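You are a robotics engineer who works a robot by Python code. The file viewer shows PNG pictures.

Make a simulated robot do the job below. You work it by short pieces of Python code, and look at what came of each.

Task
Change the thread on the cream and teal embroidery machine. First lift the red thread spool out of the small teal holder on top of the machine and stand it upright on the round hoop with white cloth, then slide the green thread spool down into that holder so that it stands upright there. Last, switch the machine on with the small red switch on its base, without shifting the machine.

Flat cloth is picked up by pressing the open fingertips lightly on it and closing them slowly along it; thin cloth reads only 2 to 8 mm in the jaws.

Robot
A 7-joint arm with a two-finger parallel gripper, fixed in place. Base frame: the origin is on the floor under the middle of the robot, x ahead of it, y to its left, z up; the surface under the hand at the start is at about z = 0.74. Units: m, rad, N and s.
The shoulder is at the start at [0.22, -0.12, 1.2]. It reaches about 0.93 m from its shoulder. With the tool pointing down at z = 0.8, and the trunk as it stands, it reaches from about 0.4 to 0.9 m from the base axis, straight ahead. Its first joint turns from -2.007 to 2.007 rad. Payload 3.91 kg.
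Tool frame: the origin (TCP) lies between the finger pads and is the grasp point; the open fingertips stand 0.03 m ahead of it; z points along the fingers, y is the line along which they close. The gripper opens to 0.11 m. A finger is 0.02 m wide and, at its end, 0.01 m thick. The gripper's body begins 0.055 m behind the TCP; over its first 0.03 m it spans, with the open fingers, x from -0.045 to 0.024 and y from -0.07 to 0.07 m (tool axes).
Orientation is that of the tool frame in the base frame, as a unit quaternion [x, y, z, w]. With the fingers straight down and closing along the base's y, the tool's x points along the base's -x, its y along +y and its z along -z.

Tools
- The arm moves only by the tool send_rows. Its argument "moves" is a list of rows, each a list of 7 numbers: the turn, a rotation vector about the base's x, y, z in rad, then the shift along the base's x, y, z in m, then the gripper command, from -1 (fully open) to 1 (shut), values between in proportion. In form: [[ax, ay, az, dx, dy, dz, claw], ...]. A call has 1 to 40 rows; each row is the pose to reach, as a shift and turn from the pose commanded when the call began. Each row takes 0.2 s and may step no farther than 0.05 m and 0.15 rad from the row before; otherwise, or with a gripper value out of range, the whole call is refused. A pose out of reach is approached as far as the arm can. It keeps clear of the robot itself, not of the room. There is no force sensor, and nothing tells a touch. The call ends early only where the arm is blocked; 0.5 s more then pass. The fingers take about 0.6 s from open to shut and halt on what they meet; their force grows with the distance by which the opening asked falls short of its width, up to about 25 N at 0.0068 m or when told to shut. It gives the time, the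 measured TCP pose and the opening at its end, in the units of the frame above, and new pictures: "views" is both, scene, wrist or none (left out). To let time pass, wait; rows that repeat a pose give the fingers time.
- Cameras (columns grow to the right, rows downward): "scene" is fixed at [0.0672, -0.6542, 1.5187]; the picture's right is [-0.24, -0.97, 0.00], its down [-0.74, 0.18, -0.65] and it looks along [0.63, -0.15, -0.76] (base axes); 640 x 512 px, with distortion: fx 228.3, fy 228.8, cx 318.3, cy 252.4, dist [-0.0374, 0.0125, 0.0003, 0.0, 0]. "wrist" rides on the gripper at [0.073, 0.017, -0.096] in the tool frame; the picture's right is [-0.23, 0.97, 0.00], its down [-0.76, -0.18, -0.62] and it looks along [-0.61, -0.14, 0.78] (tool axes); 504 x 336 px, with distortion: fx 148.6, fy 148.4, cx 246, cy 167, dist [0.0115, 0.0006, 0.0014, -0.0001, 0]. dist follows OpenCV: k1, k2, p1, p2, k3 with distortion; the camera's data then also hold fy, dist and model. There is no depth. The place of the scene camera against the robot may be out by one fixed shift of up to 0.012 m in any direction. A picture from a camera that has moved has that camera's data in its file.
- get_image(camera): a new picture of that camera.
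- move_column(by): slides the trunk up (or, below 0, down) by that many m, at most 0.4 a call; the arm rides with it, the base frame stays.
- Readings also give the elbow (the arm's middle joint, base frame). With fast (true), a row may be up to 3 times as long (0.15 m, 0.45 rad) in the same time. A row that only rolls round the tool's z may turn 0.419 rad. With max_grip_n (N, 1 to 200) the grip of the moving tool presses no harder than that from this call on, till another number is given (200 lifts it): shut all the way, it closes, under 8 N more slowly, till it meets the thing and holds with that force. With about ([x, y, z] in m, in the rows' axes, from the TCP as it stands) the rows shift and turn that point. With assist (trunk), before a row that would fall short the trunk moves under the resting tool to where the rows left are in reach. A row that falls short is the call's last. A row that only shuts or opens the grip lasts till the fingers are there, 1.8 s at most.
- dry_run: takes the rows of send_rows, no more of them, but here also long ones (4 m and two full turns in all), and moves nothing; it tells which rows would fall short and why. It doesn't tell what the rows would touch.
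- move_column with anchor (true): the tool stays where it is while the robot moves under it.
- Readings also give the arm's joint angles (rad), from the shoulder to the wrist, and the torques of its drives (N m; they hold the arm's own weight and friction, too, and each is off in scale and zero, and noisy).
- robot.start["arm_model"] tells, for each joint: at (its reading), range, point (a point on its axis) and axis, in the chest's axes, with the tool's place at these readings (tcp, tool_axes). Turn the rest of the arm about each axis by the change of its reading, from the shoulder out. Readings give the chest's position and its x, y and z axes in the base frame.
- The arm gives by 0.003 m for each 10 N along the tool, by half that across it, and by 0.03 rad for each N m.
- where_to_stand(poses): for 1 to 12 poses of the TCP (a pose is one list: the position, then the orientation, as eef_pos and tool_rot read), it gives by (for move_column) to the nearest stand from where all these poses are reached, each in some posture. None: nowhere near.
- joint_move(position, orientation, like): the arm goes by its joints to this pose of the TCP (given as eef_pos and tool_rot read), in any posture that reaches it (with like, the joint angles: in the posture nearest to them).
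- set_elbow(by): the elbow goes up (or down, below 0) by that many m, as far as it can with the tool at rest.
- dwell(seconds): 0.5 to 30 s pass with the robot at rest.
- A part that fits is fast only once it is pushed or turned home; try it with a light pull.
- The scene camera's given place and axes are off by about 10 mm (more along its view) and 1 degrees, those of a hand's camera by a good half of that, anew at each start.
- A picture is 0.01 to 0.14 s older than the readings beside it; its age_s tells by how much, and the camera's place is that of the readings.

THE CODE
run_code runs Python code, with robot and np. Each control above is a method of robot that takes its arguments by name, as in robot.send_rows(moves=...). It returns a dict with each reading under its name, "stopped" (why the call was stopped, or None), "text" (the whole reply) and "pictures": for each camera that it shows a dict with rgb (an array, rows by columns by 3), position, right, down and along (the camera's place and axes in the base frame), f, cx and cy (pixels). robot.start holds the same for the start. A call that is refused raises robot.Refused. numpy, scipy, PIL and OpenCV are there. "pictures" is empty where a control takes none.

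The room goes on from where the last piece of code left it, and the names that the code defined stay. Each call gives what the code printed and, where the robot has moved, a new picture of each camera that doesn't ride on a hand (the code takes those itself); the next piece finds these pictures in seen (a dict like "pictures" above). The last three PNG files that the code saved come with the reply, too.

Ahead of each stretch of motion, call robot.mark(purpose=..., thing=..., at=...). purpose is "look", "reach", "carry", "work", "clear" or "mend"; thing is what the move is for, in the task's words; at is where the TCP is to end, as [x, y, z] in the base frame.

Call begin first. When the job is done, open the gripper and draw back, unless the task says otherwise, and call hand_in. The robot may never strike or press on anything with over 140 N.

Request:
begin()

```text
The code runs in /workdir/runs/start0.
time_s: 0.0
eef_pos: [0.3379, -0.442, 1.2212]
tool_rot: [0.001, 1.0, 0.0, 0.0]
opening: 0.1099
joint angles: [0.942, 0.003, -0.279, 2.154, 0.002, 0.986, -1.222]
joint torques: [-0.11, -8.1, -0.21, -7.07, 0.02, -0.05, -0.05]
elbow: [0.2341, -0.158, 1.5806]
trunk travel left (down, up): [-0.775, 0.215]
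chest position: [0.2215, -0.0012, 1.1993]
chest axes: [[1.0, -0.0004, -0.0005], [0.0004, 1.0, 0.0008], [0.0005, -0.0008, 1.0]]
at 0 s; pictures: scene
```

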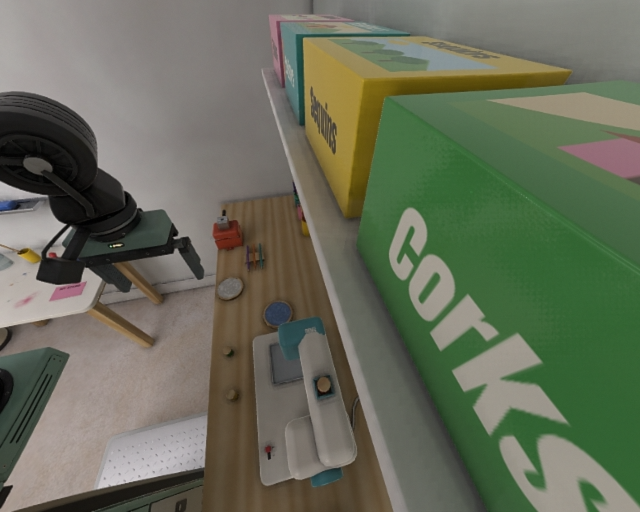

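```python
import numpy as np, cv2
from PIL import Image
print({k:(v if k not in('pictures',) else list(v.keys())) for k,v in robot.start.items()})
r=robot.get_image(camera='scene'); S0=r['pictures']['scene']
print({k:v for k,v in S0.items() if k!='rgb'})
r=robot.get_image(camera='wrist'); W0=r['pictures']['wrist']
print({k:v for k,v in W0.items() if k!='rgb'})
def crop(p,x0,y0,x1,y1,s,name):
    im=Image.fromarray(p['rgb']).crop((x0,y0,x1,y1)).resize(((x1-x0)*s,(y1-y0)*s),Image.LANCZOS); im.save(name)
crop(S0,190,290,390,500,5,'a.png')
crop(S0,190,180,350,340,6,'b.png')
crop(W0,0,0,504,336,2,'c.png')
```

```text
{'stopped': None, 'text': 'time_s: 0.0\neef_pos: [0.3379, -0.442, 1.2212]\ntool_rot: [0.001, 1.0, 0.0, 0.0]\nopening: 0.1099\njoint angles: [0.942, 0.003, -0.279, 2.154, 0.002, 0.986, -1.222]\njoint torques: [-0.11, -8.1, -0.21, -7.07, 0.02, -0.05, -0.05]\nelbow: [0.2341, -0.158, 1.5806]\ntrunk travel left (down, up): [-0.775, 0.215]\nchest position: [0.2215, -0.0012, 1.1993]\nchest axes: [[1.0, -0.0004, -0.0005], [0.0004, 1.0, 0.0008], [0.0005, -0.0008, 1.0]]', 'time_s': 0.0, 'eef_pos': [0.3379, -0.442, 1.2212], 'tool_rot': [0.001, 1.0, 0.0, 0.0], 'opening': 0.1099, 'joint angles': [0.942, 0.003, -0.279, 2.154, 0.002, 0.986, -1.222], 'joint torques': [-0.11, -8.1, -0.21, -7.07, 0.02, -0.05, -0.05], 'elbow': [0.2341, -0.158, 1.5806], 'trunk travel left (down, up)': [-0.775, 0.215], 'chest position': [0.2215, -0.0012, 1.1993], 'chest axes': [[1.0, -0.0004, -0.0005], [0.0004, 1.0, 0.0008], [0.0005, -0.0008, 1.0]], 'pictures': ['scene', 'wrist'], 'arm_model': {'at': [0.94265, 0.00297, -0.2796, 2.15339, 0.00105, 0.98541, -1.22225], 'range': [[-1.95477, 1.95477], [-0.31416, 2.70526], [-2.56563, 2.56563], [0.03491, 2.56563], [-2.86234, 2.86234], [-2.00713, 2.00713], [-3.00197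, 3.00197]], 'point': [[-0.0006, -0.1191, -0.0996], [-0.0006, -0.119, 0.0004], [-0.0005, -0.1192, 0.1149], [0.0129, -0.1553, 0.382], [0.0509, -0.2599, 0.3539], [0.1163, -0.4403, 0.2269], [0.1164, -0.4404, 0.1569]], 'axis': [[0.0005, -0.0008, -1.0], [0.8091, 0.5877, -0.0001], [0.0013, -0.0016, 1.0], [0.9398, 0.3416, -0.0006], [0.2846, -0.7839, -0.5518], [0.94, 0.3411, 0.0002], [0.0005, -0.0007, -1.0]], 'slides': [False, False, False, False, False, False, False], 'tcp': [0.1164, -0.4405, 0.0219], 'tool_axes': [[-1.0, 0.0005, -0.0005], [0.0005, 1.0, -0.0007], [0.0005, -0.0007, -1.0]]}}
{'position': array([ 0.0672, -0.6542,  1.5187]), 'right': array([-0.2363, -0.9717,  0.    ]), 'down': array([-0.7364,  0.179 , -0.6525]), 'along': array([ 0.634 , -0.1541, -0.7578]), 'f': 228.3, 'cx': 318.3, 'cy': 252.4, 'fy': 228.8, 'dist': array([-0.0374,  0.0125,  0.0003,  0.    ,  0.    ]), 'model': 'radial', 'age_s': 0.137}
{'position': array([ 0.2649, -0.4259,  1.3161]), 'right': array([0.2284, 0.9735, 0.0011]), 'down': array([ 0.7619, -0.1794,  0.6224]), 'along': array([ 0.6062, -0.1414, -0.7827]), 'f': 148.6, 'cx': 246.0, 'cy': 167.0, 'fy': 148.4, 'dist': array([ 0.0115,  0.0006,  0.0014, -0.0001,  0.    ]), 'model': 'radial', 'age_s': 0.121}
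at 0 s; pictures: a.png, b.png, c.png
```

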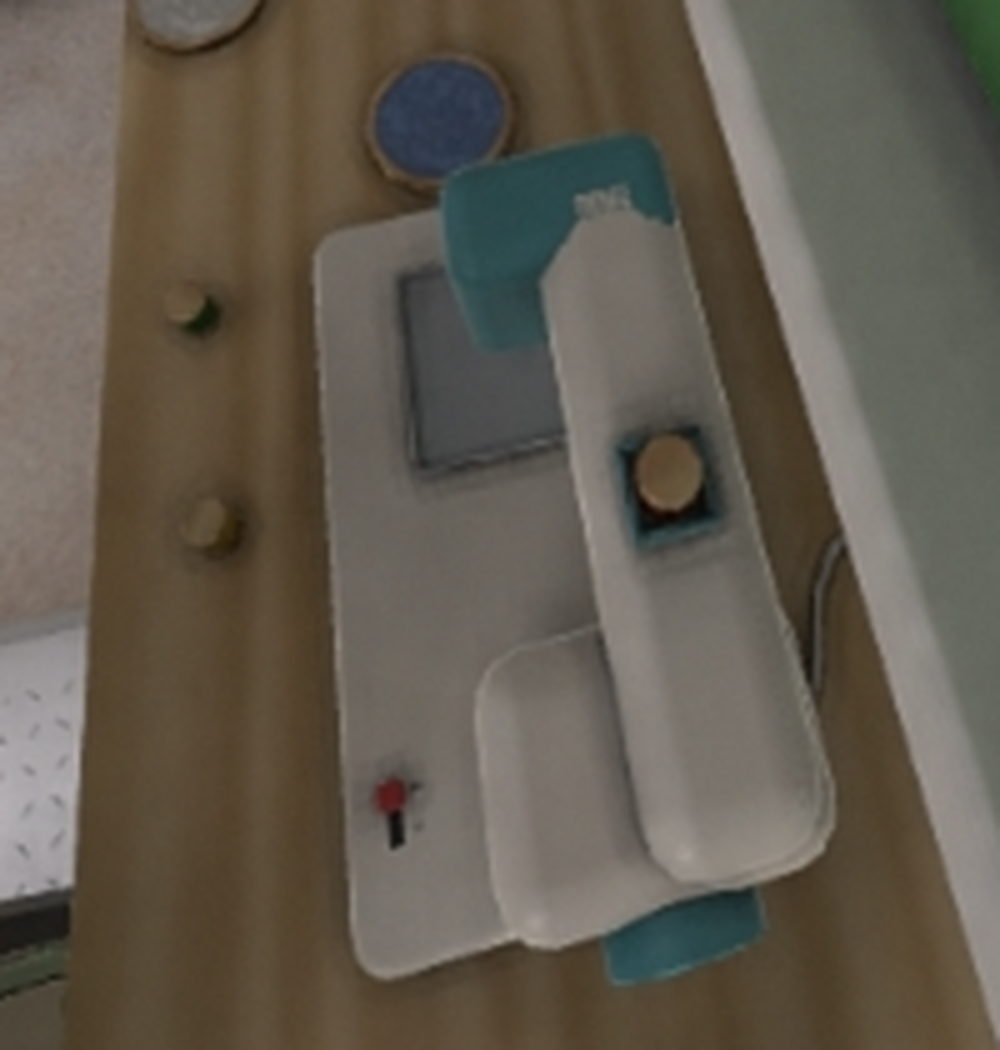

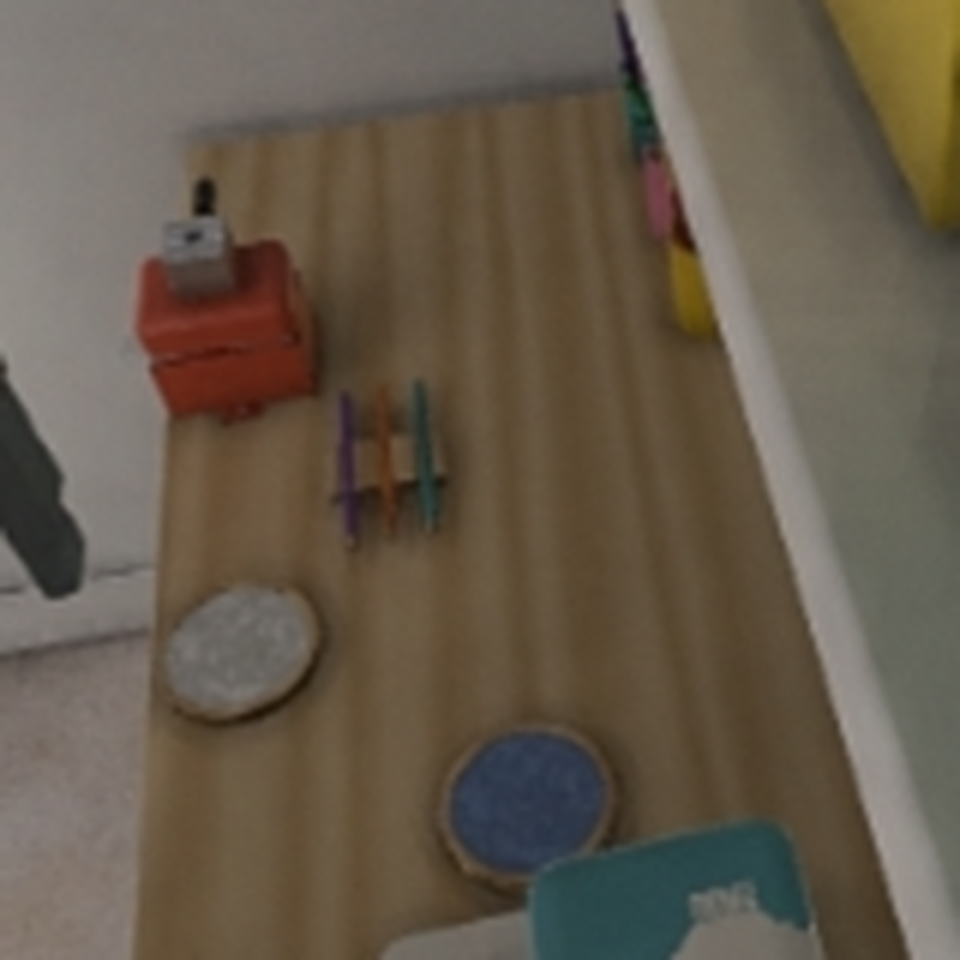

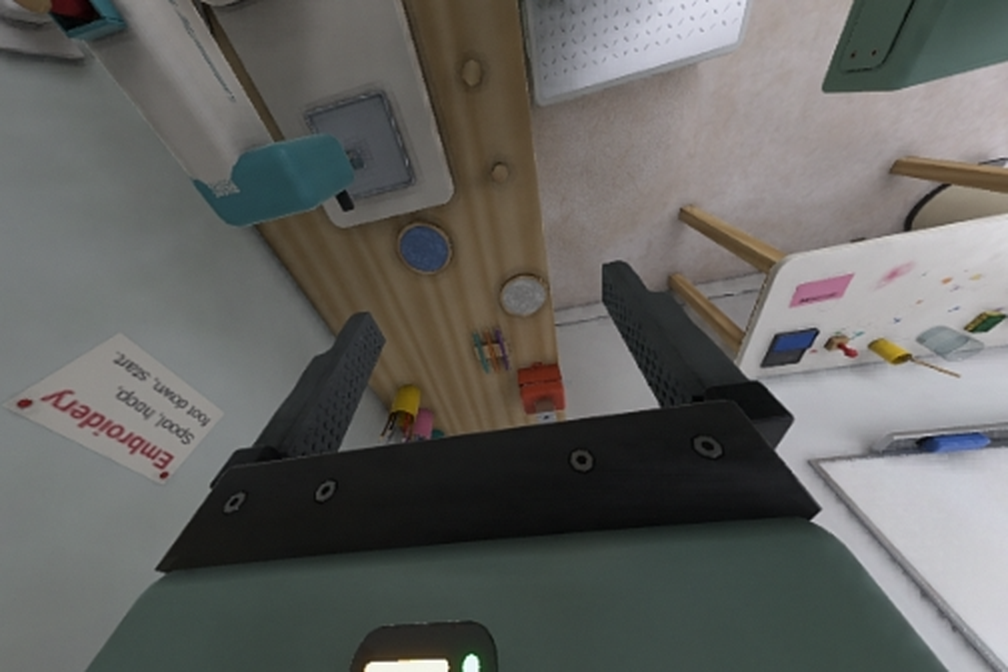

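```python
from scipy.spatial.transform import Rotation as R
def K(p): return np.array([[p['f'],0,p['cx']],[0,p['fy'],p['cy']],[0,0,1.]])
def Rm(p):
    M=np.array([p['right'],p['down'],p['along']],float).T
    u,s,vt=np.linalg.svd(M); return u@vt
def ray(p,uv):
    n=cv2.undistortPointsIter(np.array([[uv]],float),K(p),np.array(p['dist'],float),None,None,(3,100,1e-10))[0,0]
    d=Rm(p)@np.array([n[0],n[1],1]); return np.array(p['position'],float),d/np.linalg.norm(d)
def proj(p,X):
    X=np.atleast_2d(np.array(X,float)); c=(X-p['position'])@Rm(p)
    return cv2.projectPoints(c,np.zeros(3),np.zeros(3),K(p),np.array(p['dist'],float))[0][:,0]
def onz(p,uv,z):
    o,d=ray(p,uv); return o+d*(z-o[2])/d[2]
def tri(*obs):
    A=np.zeros((3,3));b=np.zeros(3);rs=[]
    for p,uv in obs:
        o,d=ray(p,uv);M=np.eye(3)-np.outer(d,d);A+=M;b+=M@o;rs.append((o,M))
    X=np.linalg.solve(A,b); return X,[round(float(np.linalg.norm(M@(X-o))),4) for o,M in rs]
np.set_printoptions(precision=4,suppress=True)
def grid(p,x0,y0,x1,y1,s,name,step=10,gain=1.0,pts=None):
    a=np.clip(p['rgb'].astype(float)*gain,0,255).astype(np.uint8)
    im=np.array(Image.fromarray(a).crop((x0,y0,x1,y1)).resize(((x1-x0)*s,(y1-y0)*s),Image.BICUBIC))
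    for x in range((x0//step+1)*step,x1,step):
        X=int((x-x0+.5)*s); cv2.line(im,(X,0),(X,10),(255,255,0),1); cv2.putText(im,str(x),(X-12,22),0,0.4,(255,255,0),1)
    for y in range((y0//step+1)*step,y1,step):
        Y=int((y-y0+.5)*s); cv2.line(im,(0,Y),(10,Y),(255,255,0),1); cv2.putText(im,str(y),(12,Y+4),0,0.4,(255,255,0),1)
    if pts is not None:
        for u,v in pts: cv2.circle(im,(int((u-x0+.5)*s),int((v-y0+.5)*s)),2,(255,0,255),-1)
    Image.fromarray(im).save(name)
def c2(u,v,x0,y0,s): return (x0+(u+.5)/s-.5,y0+(v+.5)/s-.5)
a=lambda u,v:c2(u,v,190,290,5); b=lambda u,v:c2(u,v,190,180,6); c=lambda u,v:c2(u,v,0,0,2)
for n,s,w in [('white',b(241,650),c(523,294)),('blue',b(530,800),c(424,247)),('green top',a(186,303),c(499,172)),('yel top',a(207,521),c(471,70)),('plate c1',a(402,273),c(413,184)),('plate c2',a(418,472),c(383,90))]:
    print(n,*tri((S0,s),(W0,w)))
grid(W0,0,0,130,120,8,'a.png',gain=1.4)
grid(W0,190,0,300,110,9,'b.png',gain=1.4)
grid(S0,300,360,350,410,18,'c.png',gain=1.6)
```

```text
white [ 0.5909 -0.4367  0.7802] [0.0012, 0.0012]
blue [ 0.4499 -0.6013  0.7754] [0.0009, 0.0009]
green top [ 0.3534 -0.4352  0.7985] [0.0014, 0.0014]
yel top [ 0.2311 -0.446   0.7939] [0.0006, 0.0006]
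plate c1 [ 0.337  -0.568   0.8101] [0.0016, 0.0016]
plate c2 [ 0.2251 -0.5639  0.8073] [0.0001, 0.0001]
at 0 s; pictures: a.png, b.png, c.png
```

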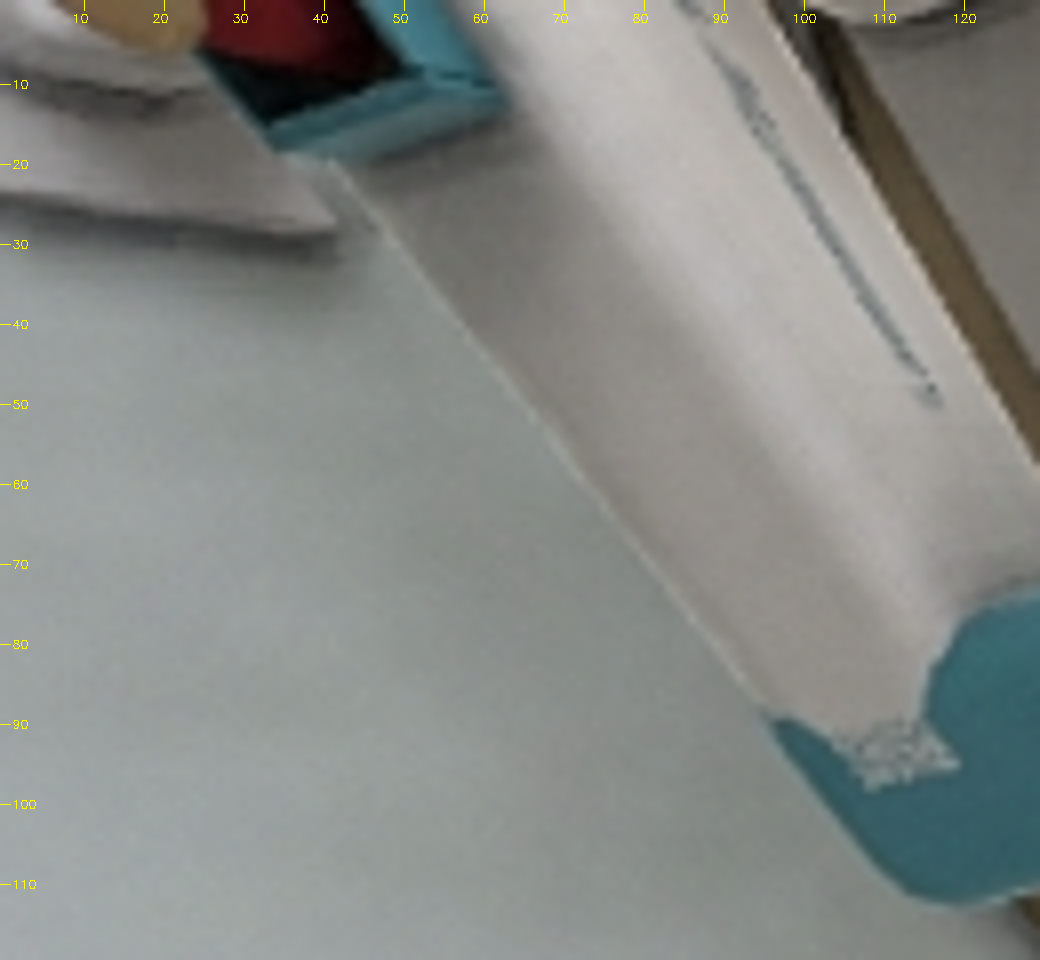

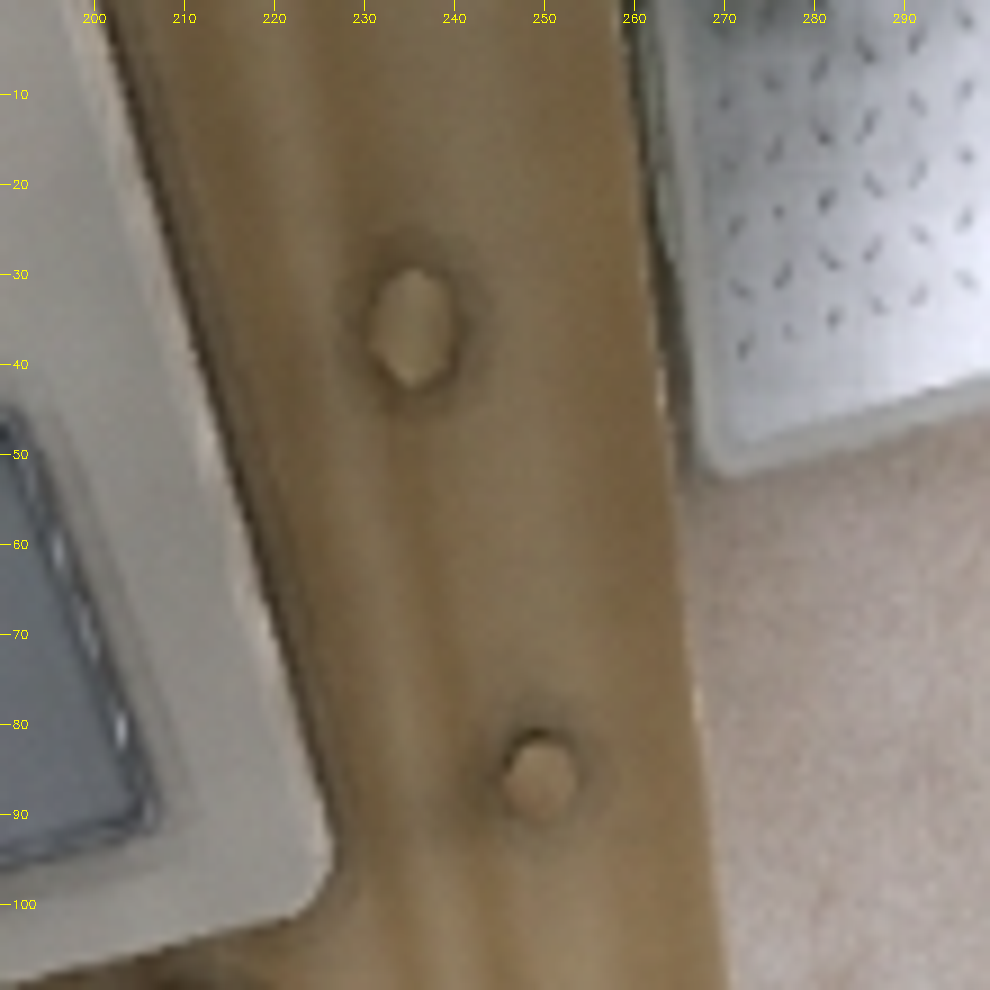

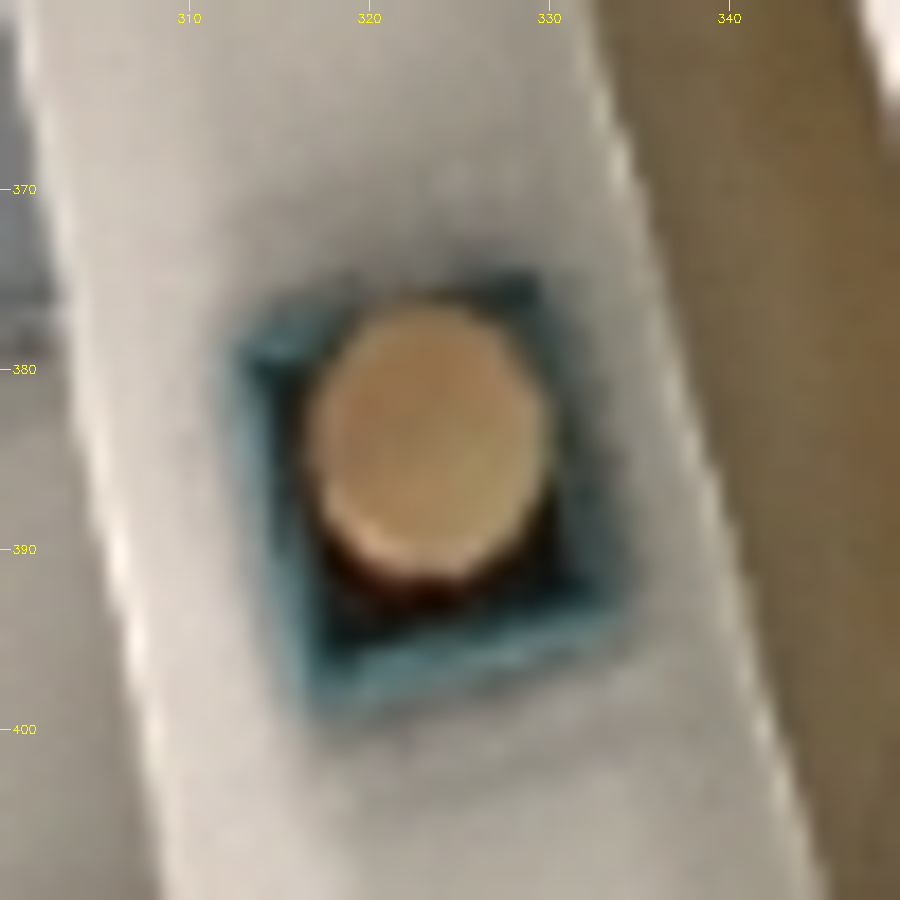

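```python
for n,s,w in [('h++',(313,378.5),(52.8,9.8)),('h+-',(329,374.5),(33,17)),('zfight',a(603,202),(111,93))]:
    print(n,*tri((S0,s),(W0,w)))
for z in (0.74,0.76):
  print('z',z)
  for uv in [(222,202),(293,195),(213,330),(204,500),(386,500)]: print(uv,onz(S0,uv,z))
  for uv in [(128,114),(165,165),(195,210),(260,0),(278,200)]: print('w',uv,onz(W0,uv,z))
for uv in [(263,70),(290,165),(330,295),(396,512),(410,512),(347,218),(358,250),(476,512),(313,10)]:
    o,d=ray(S0,uv); print(uv,d, 'dy/dz',d[1]/d[2], onz(S0,uv,1.35))
grid(S0,200,0,640,512,2,'a.png',step=20,gain=1.3)
grid(S0,250,430,290,470,22,'b.png',gain=1.6)
grid(S0,212,335,252,410,13,'c.png',gain=1.9)
```

```text
h++ [ 0.1689 -0.6684  1.0236] [0.0004, 0.0004]
h+- [ 0.1687 -0.7008  1.0237] [0.0006, 0.0006]
zfight [ 0.2711 -0.6849  1.0105] [0.0008, 0.0008]
z 0.74
(222, 202) [ 1.2082 -0.3756  0.74  ]
(293, 195) [ 1.1764 -0.7738  0.74  ]
(213, 330) [ 0.4573 -0.3683  0.74  ]
(204, 500) [ 0.034  -0.3681  0.74  ]
(386, 500) [-0.0675 -0.7861  0.74  ]
w (128, 114) [ 0.3541 -0.9101  0.74  ]
w (165, 165) [ 0.608  -0.9116  0.74  ]
w (195, 210) [ 0.9788 -0.9282  0.74  ]
w (260, 0) [ 0.1787 -0.3677  0.74  ]
w (278, 200) [ 1.0019 -0.4007  0.74  ]
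z 0.76
(222, 202) [ 1.1789 -0.3827  0.76  ]
(293, 195) [ 1.1479 -0.7707  0.76  ]
(213, 330) [ 0.4473 -0.3756  0.76  ]
(204, 500) [ 0.0348 -0.3754  0.76  ]
(386, 500) [-0.0641 -0.7827  0.76  ]
w (128, 114) [ 0.351  -0.8933  0.76  ]
w (165, 165) [ 0.596  -0.8948  0.76  ]
w (195, 210) [ 0.9541 -0.9108  0.76  ]
w (260, 0) [ 0.1816 -0.3697  0.76  ]
w (278, 200) [ 0.9763 -0.4016  0.76  ]
(263, 70) [ 0.984  -0.0453 -0.1723] dy/dz 0.2630717035768473 [ 1.0304 -0.6986  1.35  ]
(290, 165) [ 0.8776 -0.0944 -0.4701] dy/dz 0.20071868911670818 [ 0.3821 -0.6881  1.35  ]
(330, 295) [ 0.4758 -0.1675 -0.8635] dy/dz 0.1940169345320677 [ 0.1602 -0.6869  1.35  ]
(396, 512) [-0.195  -0.1811 -0.9639] dy/dz 0.1879231790937101 [ 0.0331 -0.6859  1.35  ]
(410, 512) [-0.2025 -0.2179 -0.9547] dy/dz 0.22826507599601426 [ 0.0314 -0.6927  1.35  ]
(347, 218) [ 0.7018 -0.2978 -0.6472] dy/dz 0.460062675099772 [ 0.2501 -0.7318  1.35  ]
(358, 250) [ 0.5917 -0.3203 -0.7398] dy/dz 0.4330277990005451 [ 0.2021 -0.7273  1.35  ]
(476, 512) [-0.231  -0.3754 -0.8976] dy/dz 0.4182857510910034 [ 0.0238 -0.7248  1.35  ]
(313, 10) [ 0.9749 -0.2204 -0.0316] dy/dz 6.96468447961639 [ 5.264  -1.8291  1.35  ]
at 0 s; pictures: a.png, b.png, c.png
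```

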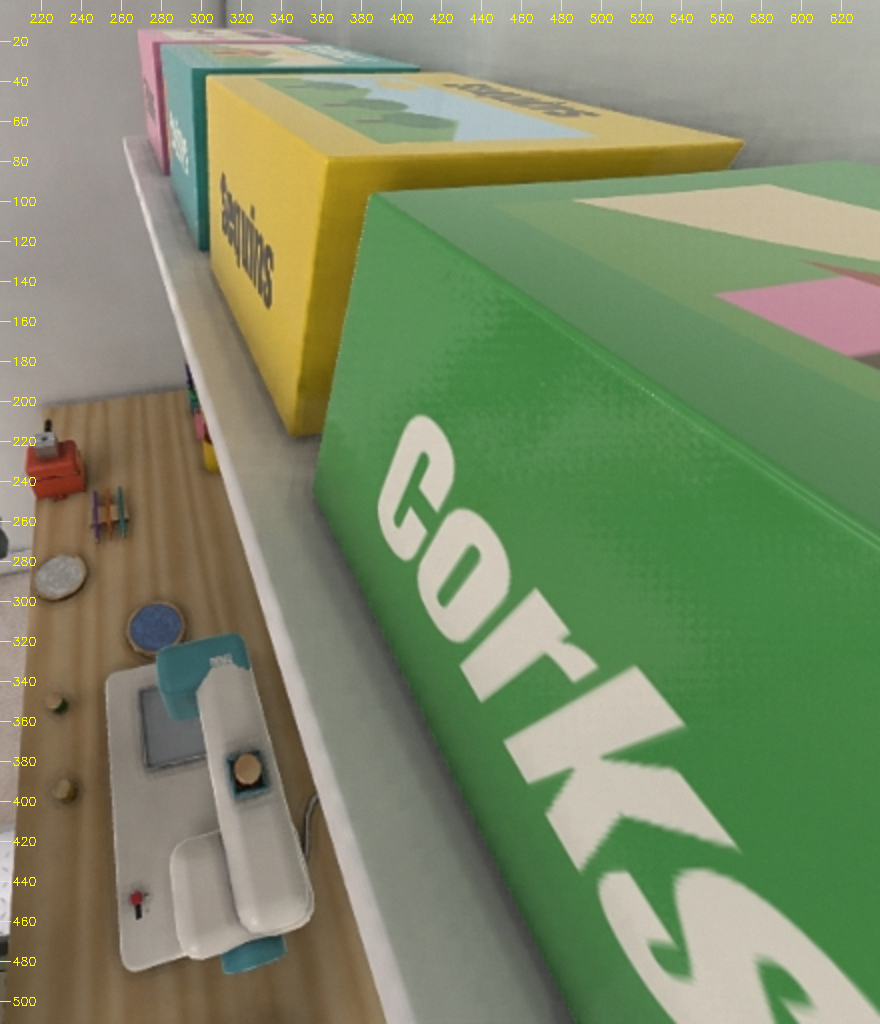

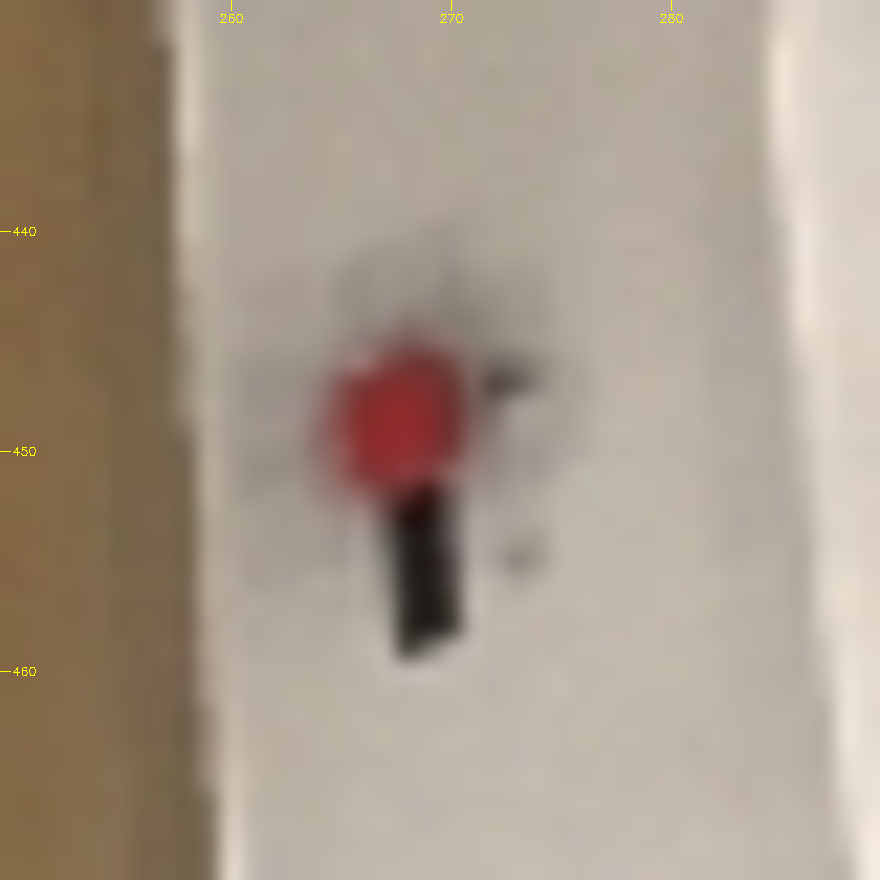

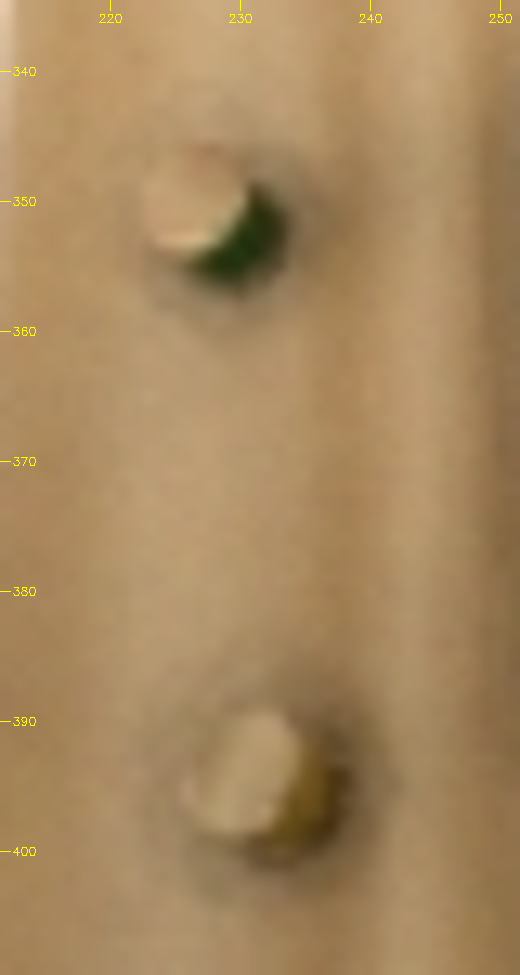

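```python
o,d=ray(S0,(571,70))
for yw in (-0.92,-0.88,-0.84):
    P=o+d*(yw-o[1])/d[1]; F=onz(S0,(364,78),P[2]); o2,d2=ray(S0,(347,218)); B=o2+d2*(F[0]-o2[0])/d2[0]
    print(yw,P,F,B,'front edge',onz(S0,(338,295),B[2]), 'far end',onz(S0,(263,68),B[2]))
AM=robot.start['arm_model']; CH=np.array(robot.start['chest position'])
def fk(q,ch=None):
    ch=CH if ch is None else np.array(ch)
    T=np.eye(4); pts=[]
    for i in range(7):
        ax=np.array(AM['axis'][i]);ax=ax/np.linalg.norm(ax);p=np.array(AM['point'][i])
        pts.append((T@np.r_[p,1])[:3]+ch)
        Ri=R.from_rotvec(ax*(q[i]-AM['at'][i])).as_matrix();Ti=np.eye(4);Ti[:3,:3]=Ri;Ti[:3,3]=p-Ri@p;T=T@Ti
    return (T@np.r_[AM['tcp'],1])[:3]+ch, T[:3,:3]@np.array(AM['tool_axes']).T, np.array(pts)
print(fk(AM['at']))
def ori(tilt,az=-90,flip=False):
    t=np.radians(tilt);a=np.radians(az);h=np.array([np.cos(a),np.sin(a),0])
    z=h*np.sin(t)+np.array([0,0,-np.cos(t)]); x=h*np.cos(t)+np.array([0,0,np.sin(t)])
    if flip:x=-x
    return R.from_matrix(np.array([x,np.cross(z,x),z]).T)
R0=R.from_quat(robot.start['tool_rot']);P0=np.array(robot.start['eef_pos'])
for flip in (False,True):
    Rt=ori(40,flip=flip); rv=(Rt*R0.inv()).as_rotvec()
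    r=robot.dry_run(moves=[list(rv)+list(np.array([0.155,-0.62,1.12])-P0)+[-1], list(rv)+list(np.array([0.155,-0.69,1.04])-P0)+[-1]])
    print(flip,rv,r['text'])
grid(S0,0,80,220,310,4,'a.png',step=20,gain=1.8)
```

```text
-0.92 [ 0.2505 -0.92    1.4764] [ 0.2628 -0.7372  1.4764] [ 0.2628 -0.7372  1.3383] front edge [ 0.1649 -0.6962  1.3383] far end [ 1.1305 -0.7042  1.3383]
-0.88 [ 0.2229 -0.88    1.4828] [ 0.2333 -0.7247  1.4828] [ 0.2333 -0.7247  1.3655] front edge [ 0.1502 -0.6899  1.3655] far end [ 0.9705 -0.6967  1.3655]
-0.84 [ 0.1953 -0.84    1.4891] [ 0.2039 -0.7122  1.4891] [ 0.2039 -0.7122  1.3926] front edge [ 0.1355 -0.6835  1.3926] far end [ 0.8105 -0.6892  1.3926]
(array([ 0.3379, -0.4417,  1.2212]), array([[-1.    ,  0.0005,  0.0005],
       [ 0.0005,  1.    , -0.0007],
       [-0.0005, -0.0007, -1.    ]]), array([[ 0.2209, -0.1203,  1.0997],
       [ 0.2209, -0.1202,  1.1997],
       [ 0.221 , -0.1204,  1.3142],
       [ 0.2344, -0.1565,  1.5813],
       [ 0.2724, -0.2611,  1.5532],
       [ 0.3378, -0.4415,  1.4262],
       [ 0.3379, -0.4416,  1.3562]]))
False [-0.5459  0.547   1.5028] every row is in reach
True [-0.5467 -0.5456 -1.499 ] every row is in reach
at 0 s; pictures: scene, a.png
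```

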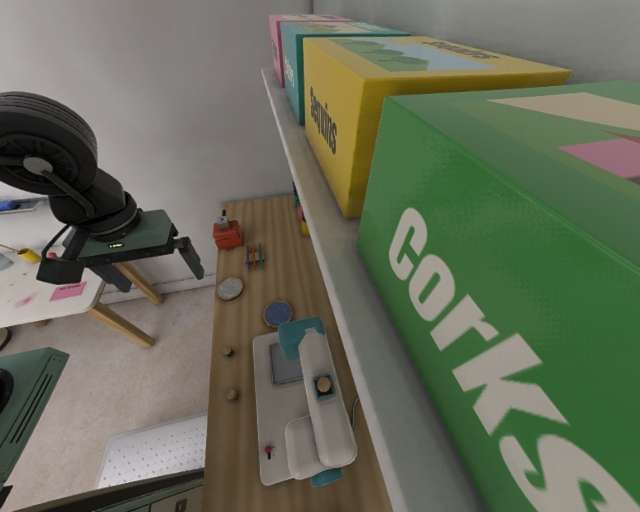

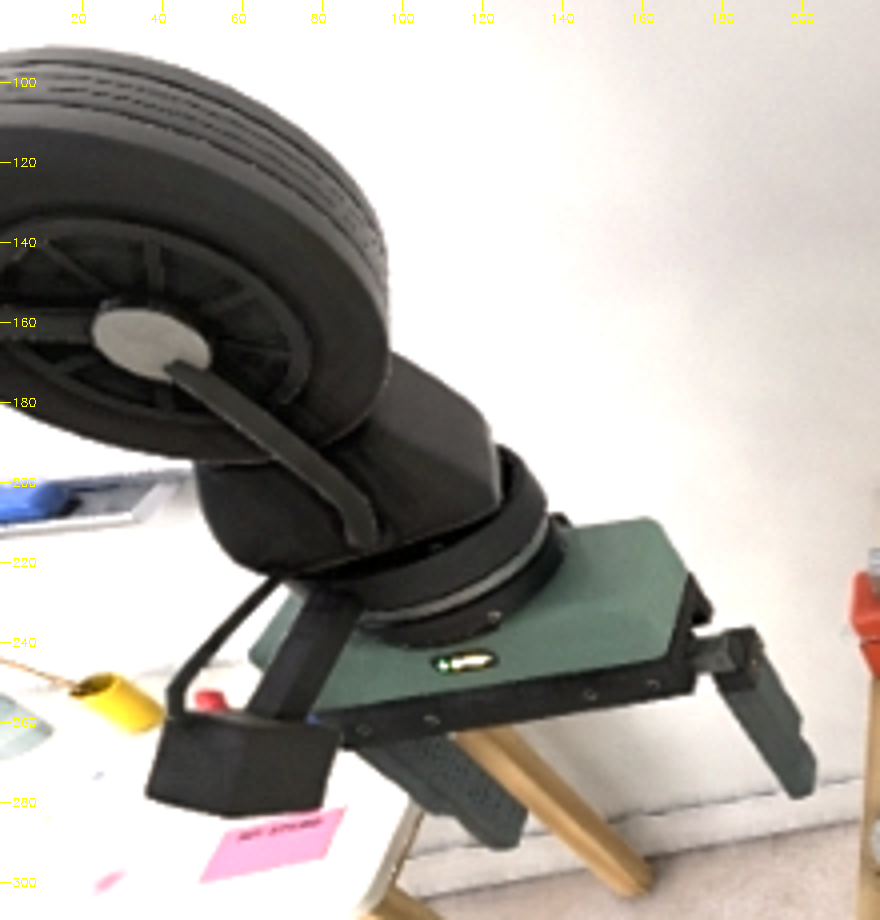

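```python
from scipy.spatial.transform import Slerp
from scipy.interpolate import CubicSpline, PchipInterpolator
CMD={'p':P0.copy(),'R':R.from_quat([0,1,0,0]),'w':0.11}
CMD['R']=R0
def claw(w): return float(np.clip(1-2*w/0.11,-1,1))
def plan(wps,vs=0.04,ws=0.13,nmin=3,ease=True):
    """wps: list of (pos,Rot,width). smooth path through them"""
    P=np.array([CMD['p']]+[np.array(w[0],float) for w in wps]); Rs=[CMD['R']]+[w[1] for w in wps]; Wd=np.array([CMD['w']]+[w[2] for w in wps])
    RV=np.array([(r*CMD['R'].inv()).as_rotvec() for r in Rs])
    seg=[max(np.linalg.norm(P[i+1]-P[i])/vs,(Rs[i+1]*Rs[i].inv()).magnitude()/ws,1e-3) for i in range(len(wps))]
    s=np.r_[0,np.cumsum(seg)]
    f=PchipInterpolator(s,np.c_[P-P[0],RV,Wd])
    n=max(nmin,int(np.ceil(s[-1])))
    while True:
        t=np.arange(1,n+1)/n
        if ease:
            a=min(0.5,3.0/n); tt=np.linspace(0,1,2001); v=np.minimum(1,np.minimum(tt/a,(1-tt)/a)); c=np.cumsum(v);c=(c-c[0])/(c[-1]-c[0]); t=np.interp(t,tt,c)
        Y=f(t*s[-1]); Z=np.vstack([np.zeros(7),Y])
        dp=np.linalg.norm(np.diff(Z[:,:3],axis=0),axis=1).max()
        rr=R.from_rotvec(Z[:,3:6]); dr=(rr[1:]*rr[:-1].inv()).magnitude().max()
        if dp<=min(0.049,vs*1.1) and dr<=min(0.148,ws*1.1): break
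        n+=1
    return [[*map(float,y[3:6]),*map(float,y[:3]),claw(y[6])] for y in Y]
LOG=[]
def send(rows,views='both',**kw):
    r=robot.send_rows(moves=rows,views=views,**kw)
    l=rows[-1]; CMD['p']=CMD['p']+np.array(l[3:6]); CMD['R']=R.from_rotvec(l[:3])*CMD['R']; CMD['w']=(1-l[6])*0.055
    Rr=R.from_quat(r['tool_rot'])
    print('rows',len(rows),'stopped',r['stopped'],'t',r['time_s'],'pos',r['eef_pos'],'err',np.array(r['eef_pos'])-CMD['p'],'rot err',(Rr*CMD['R'].inv()).as_rotvec(),'open',r['opening'])
    print('q',r['joint angles'],'tau',r['joint torques'],'elbow',r['elbow'],'chest',r['chest position'])
    LOG.append(r); return r
def snap():
    return robot.get_image(camera='scene')['pictures']['scene'],robot.get_image(camera='wrist')['pictures']['wrist']
RT=ori(40,flip=True)
rows=plan([((0.165,-0.585,1.125),RT,0.06)])
print(len(rows),robot.dry_run(moves=rows)['text'])
robot.mark(purpose='reach',thing='red thread spool',at=[0.155,-0.675,1.055])
r=send(rows)
S1,W1=snap()
print({k:v for k,v in W1.items() if k!='rgb'})
crop(W1,0,0,504,336,2,'a.png')
```

```text
15 every row is in reach
rows 15 stopped None t 4.1 pos [0.1629, -0.5851, 1.1249] err [-0.0021 -0.0001 -0.0001] rot err [-0.0017  0.0028  0.0035] open 0.0599
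q [1.351, 0.29, -0.436, 2.363, 2.265, 0.291, -2.367] tau [-0.24, -11.61, -1.28, -5.32, 0.21, 0.46, -0.04] elbow [0.2343, -0.2632, 1.5565] chest [0.2214, -0.0013, 1.1993]
{'position': array([ 0.1806, -0.4663,  1.1513]), 'right': array([ 0.9747, -0.1698,  0.1453]), 'down': array([-0.1761, -0.1829,  0.9672]), 'along': array([-0.1377, -0.9683, -0.2082]), 'f': 148.6, 'cx': 246.0, 'cy': 167.0, 'fy': 148.4, 'dist': array([ 0.0115,  0.0006,  0.0014, -0.0001,  0.    ]), 'model': 'radial', 'age_s': 0.128}
at 4 s; pictures: scene, a.png
```

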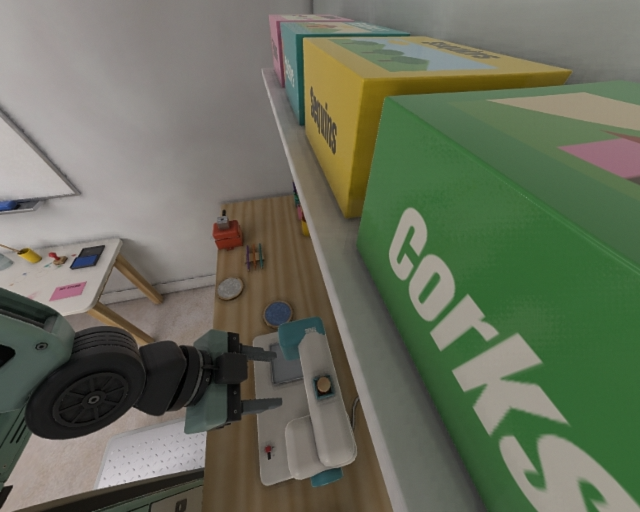

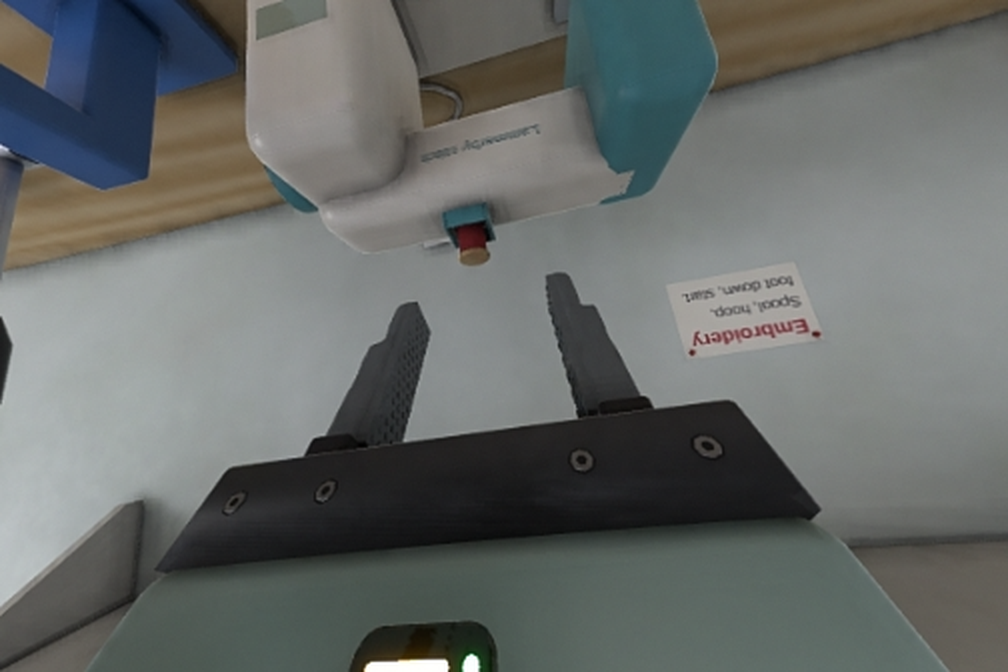

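```python
grid(W1,212,92,260,140,20,'a.png',step=5,gain=1.5)
grid(W1,180,120,310,230,8,'b.png',gain=1.6)
grid(S1,220,320,350,440,8,'c.png',gain=1.6)
```

```text
at 4 s; pictures: a.png, b.png, c.png
```

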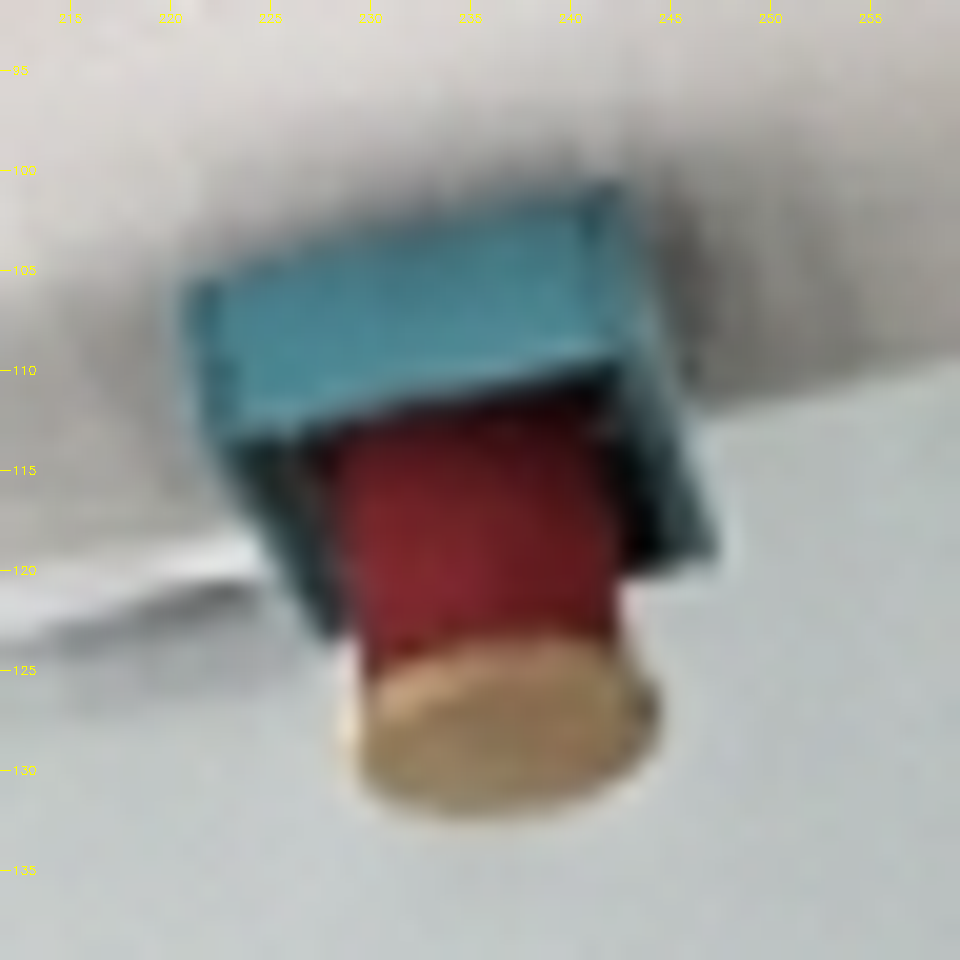

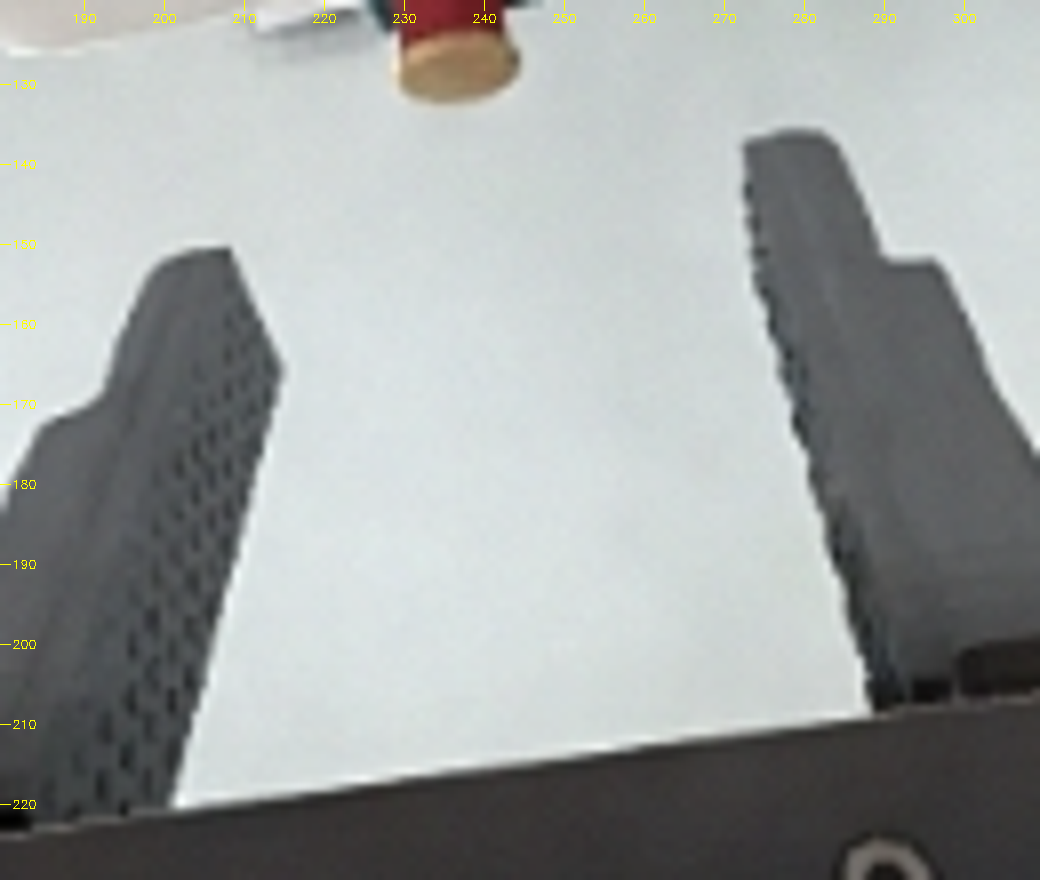

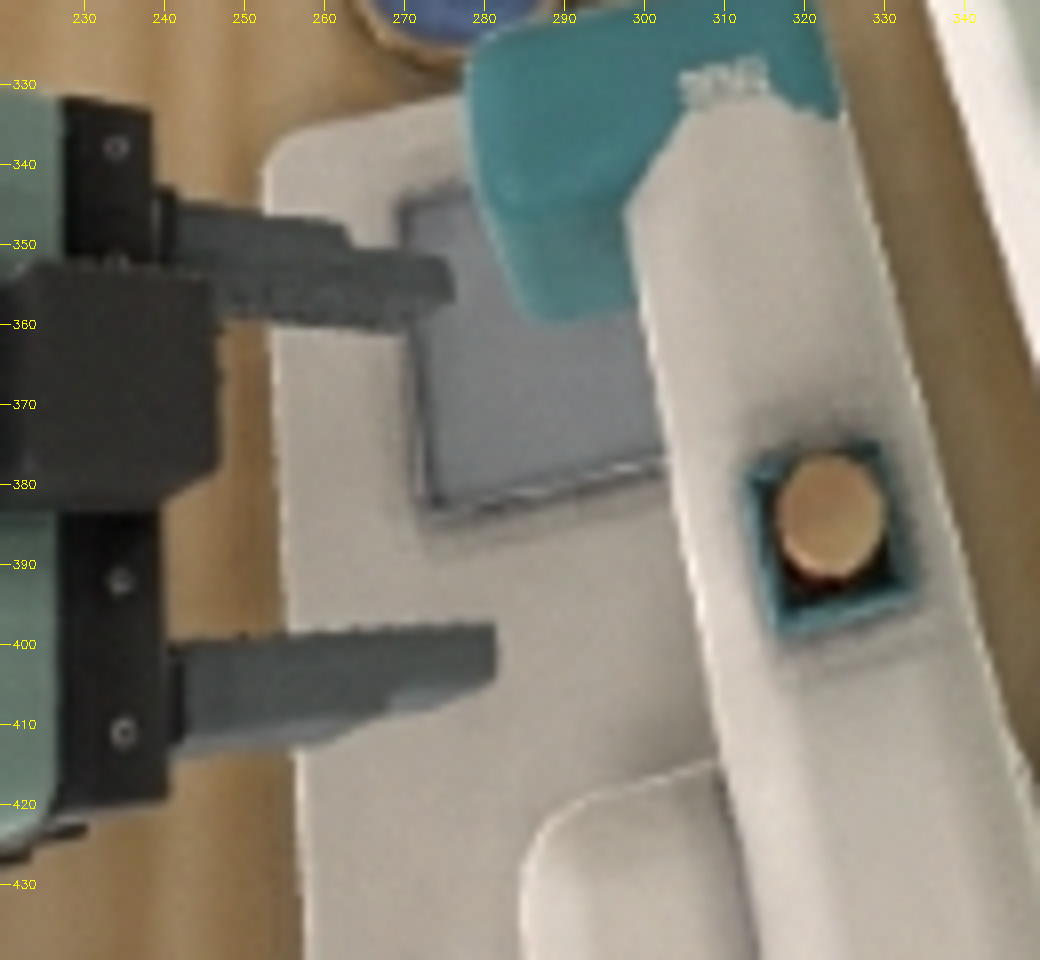

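```python
T0=(P0,R0); T1=(np.array(r['eef_pos']),R.from_quat(r['tool_rot']))
def tips(T,w): return np.array([T[0]+T[1].apply([sx*0.01,sy*w/2,0.03]) for sy in(-1,1) for sx in (1,-1)])
for p,T,w in [(W0,T0,.11),(W1,T1,.06),(S0,T0,.11),(S1,T1,.06)]: print(proj(p,tips(T,w)).round(1).tolist())
grid(W0,165,120,325,190,7,'a.png',gain=1.6,pts=proj(W0,tips(T0,.11)))
grid(S0,100,250,215,300,9,'b.png',gain=1.6,pts=proj(S0,tips(T0,.11)))
grid(S1,255,345,295,415,14,'c.png',gain=1.6,pts=proj(S1,tips(T1,.06)))
for p,T in [(W0,T0),(W1,T1)]:
    print(T[1].inv().apply(p['position']-T[0]), (T[1].inv().as_matrix()@Rm(p)).T)
```

```text
[[189.9, 149.6], [198.5, 165.3], [305.5, 125.3], [305.2, 144.7]]
[[212.6, 144.9], [219.5, 161.0], [274.3, 131.8], [276.6, 149.9]]
[[193.9, 281.5], [195.1, 272.3], [125.5, 294.2], [129.0, 284.3]]
[[273.0, 404.2], [281.6, 400.2], [268.9, 364.7], [276.6, 360.3]]
[ 0.073   0.016  -0.0949] [[-0.2265  0.974  -0.0011]
 [-0.7622 -0.1779 -0.6224]
 [-0.6064 -0.1401  0.7827]]
[ 0.0738  0.018  -0.0967] [[-0.2279  0.9737 -0.0017]
 [-0.7621 -0.1794 -0.6221]
 [-0.606  -0.1405  0.7829]]
at 4 s; pictures: a.png, b.png, c.png
```

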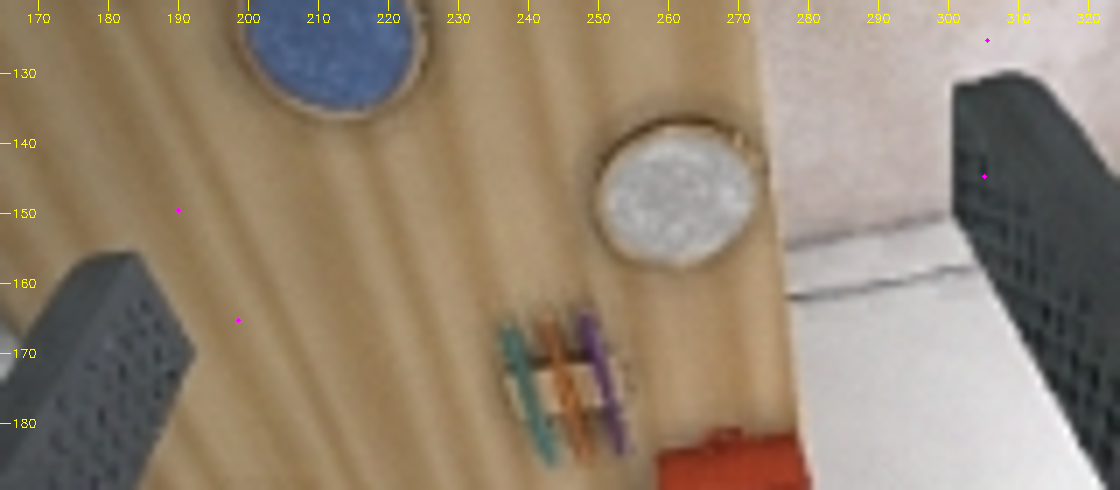

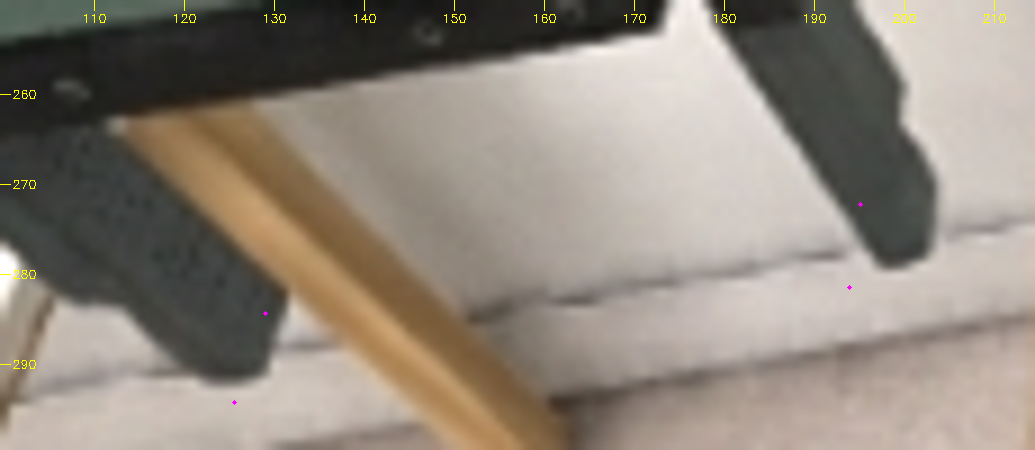

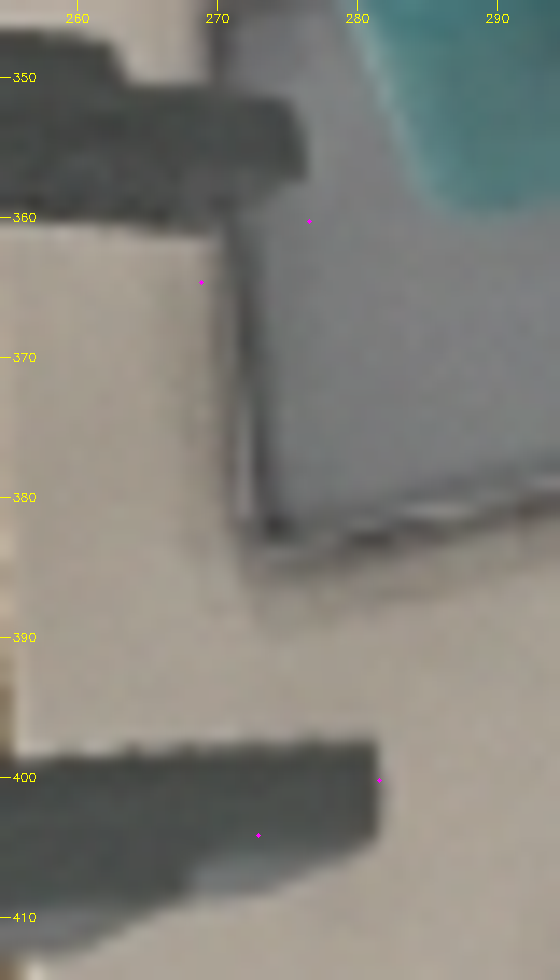

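```python
rr=robot.get_image(camera='wrist'); print(rr['text']); print(rr['pictures']['wrist']['position'])
grid(W0,0,160,120,250,9,'a.png',gain=1.3)
grid(W1,325,120,420,190,11,'b.png',gain=1.3)
grid(W1,200,0,370,110,6,'c.png',gain=1.6)
```

```text
taken
[ 0.1806 -0.4663  1.1513]
at 4 s; pictures: a.png, b.png, c.png
```

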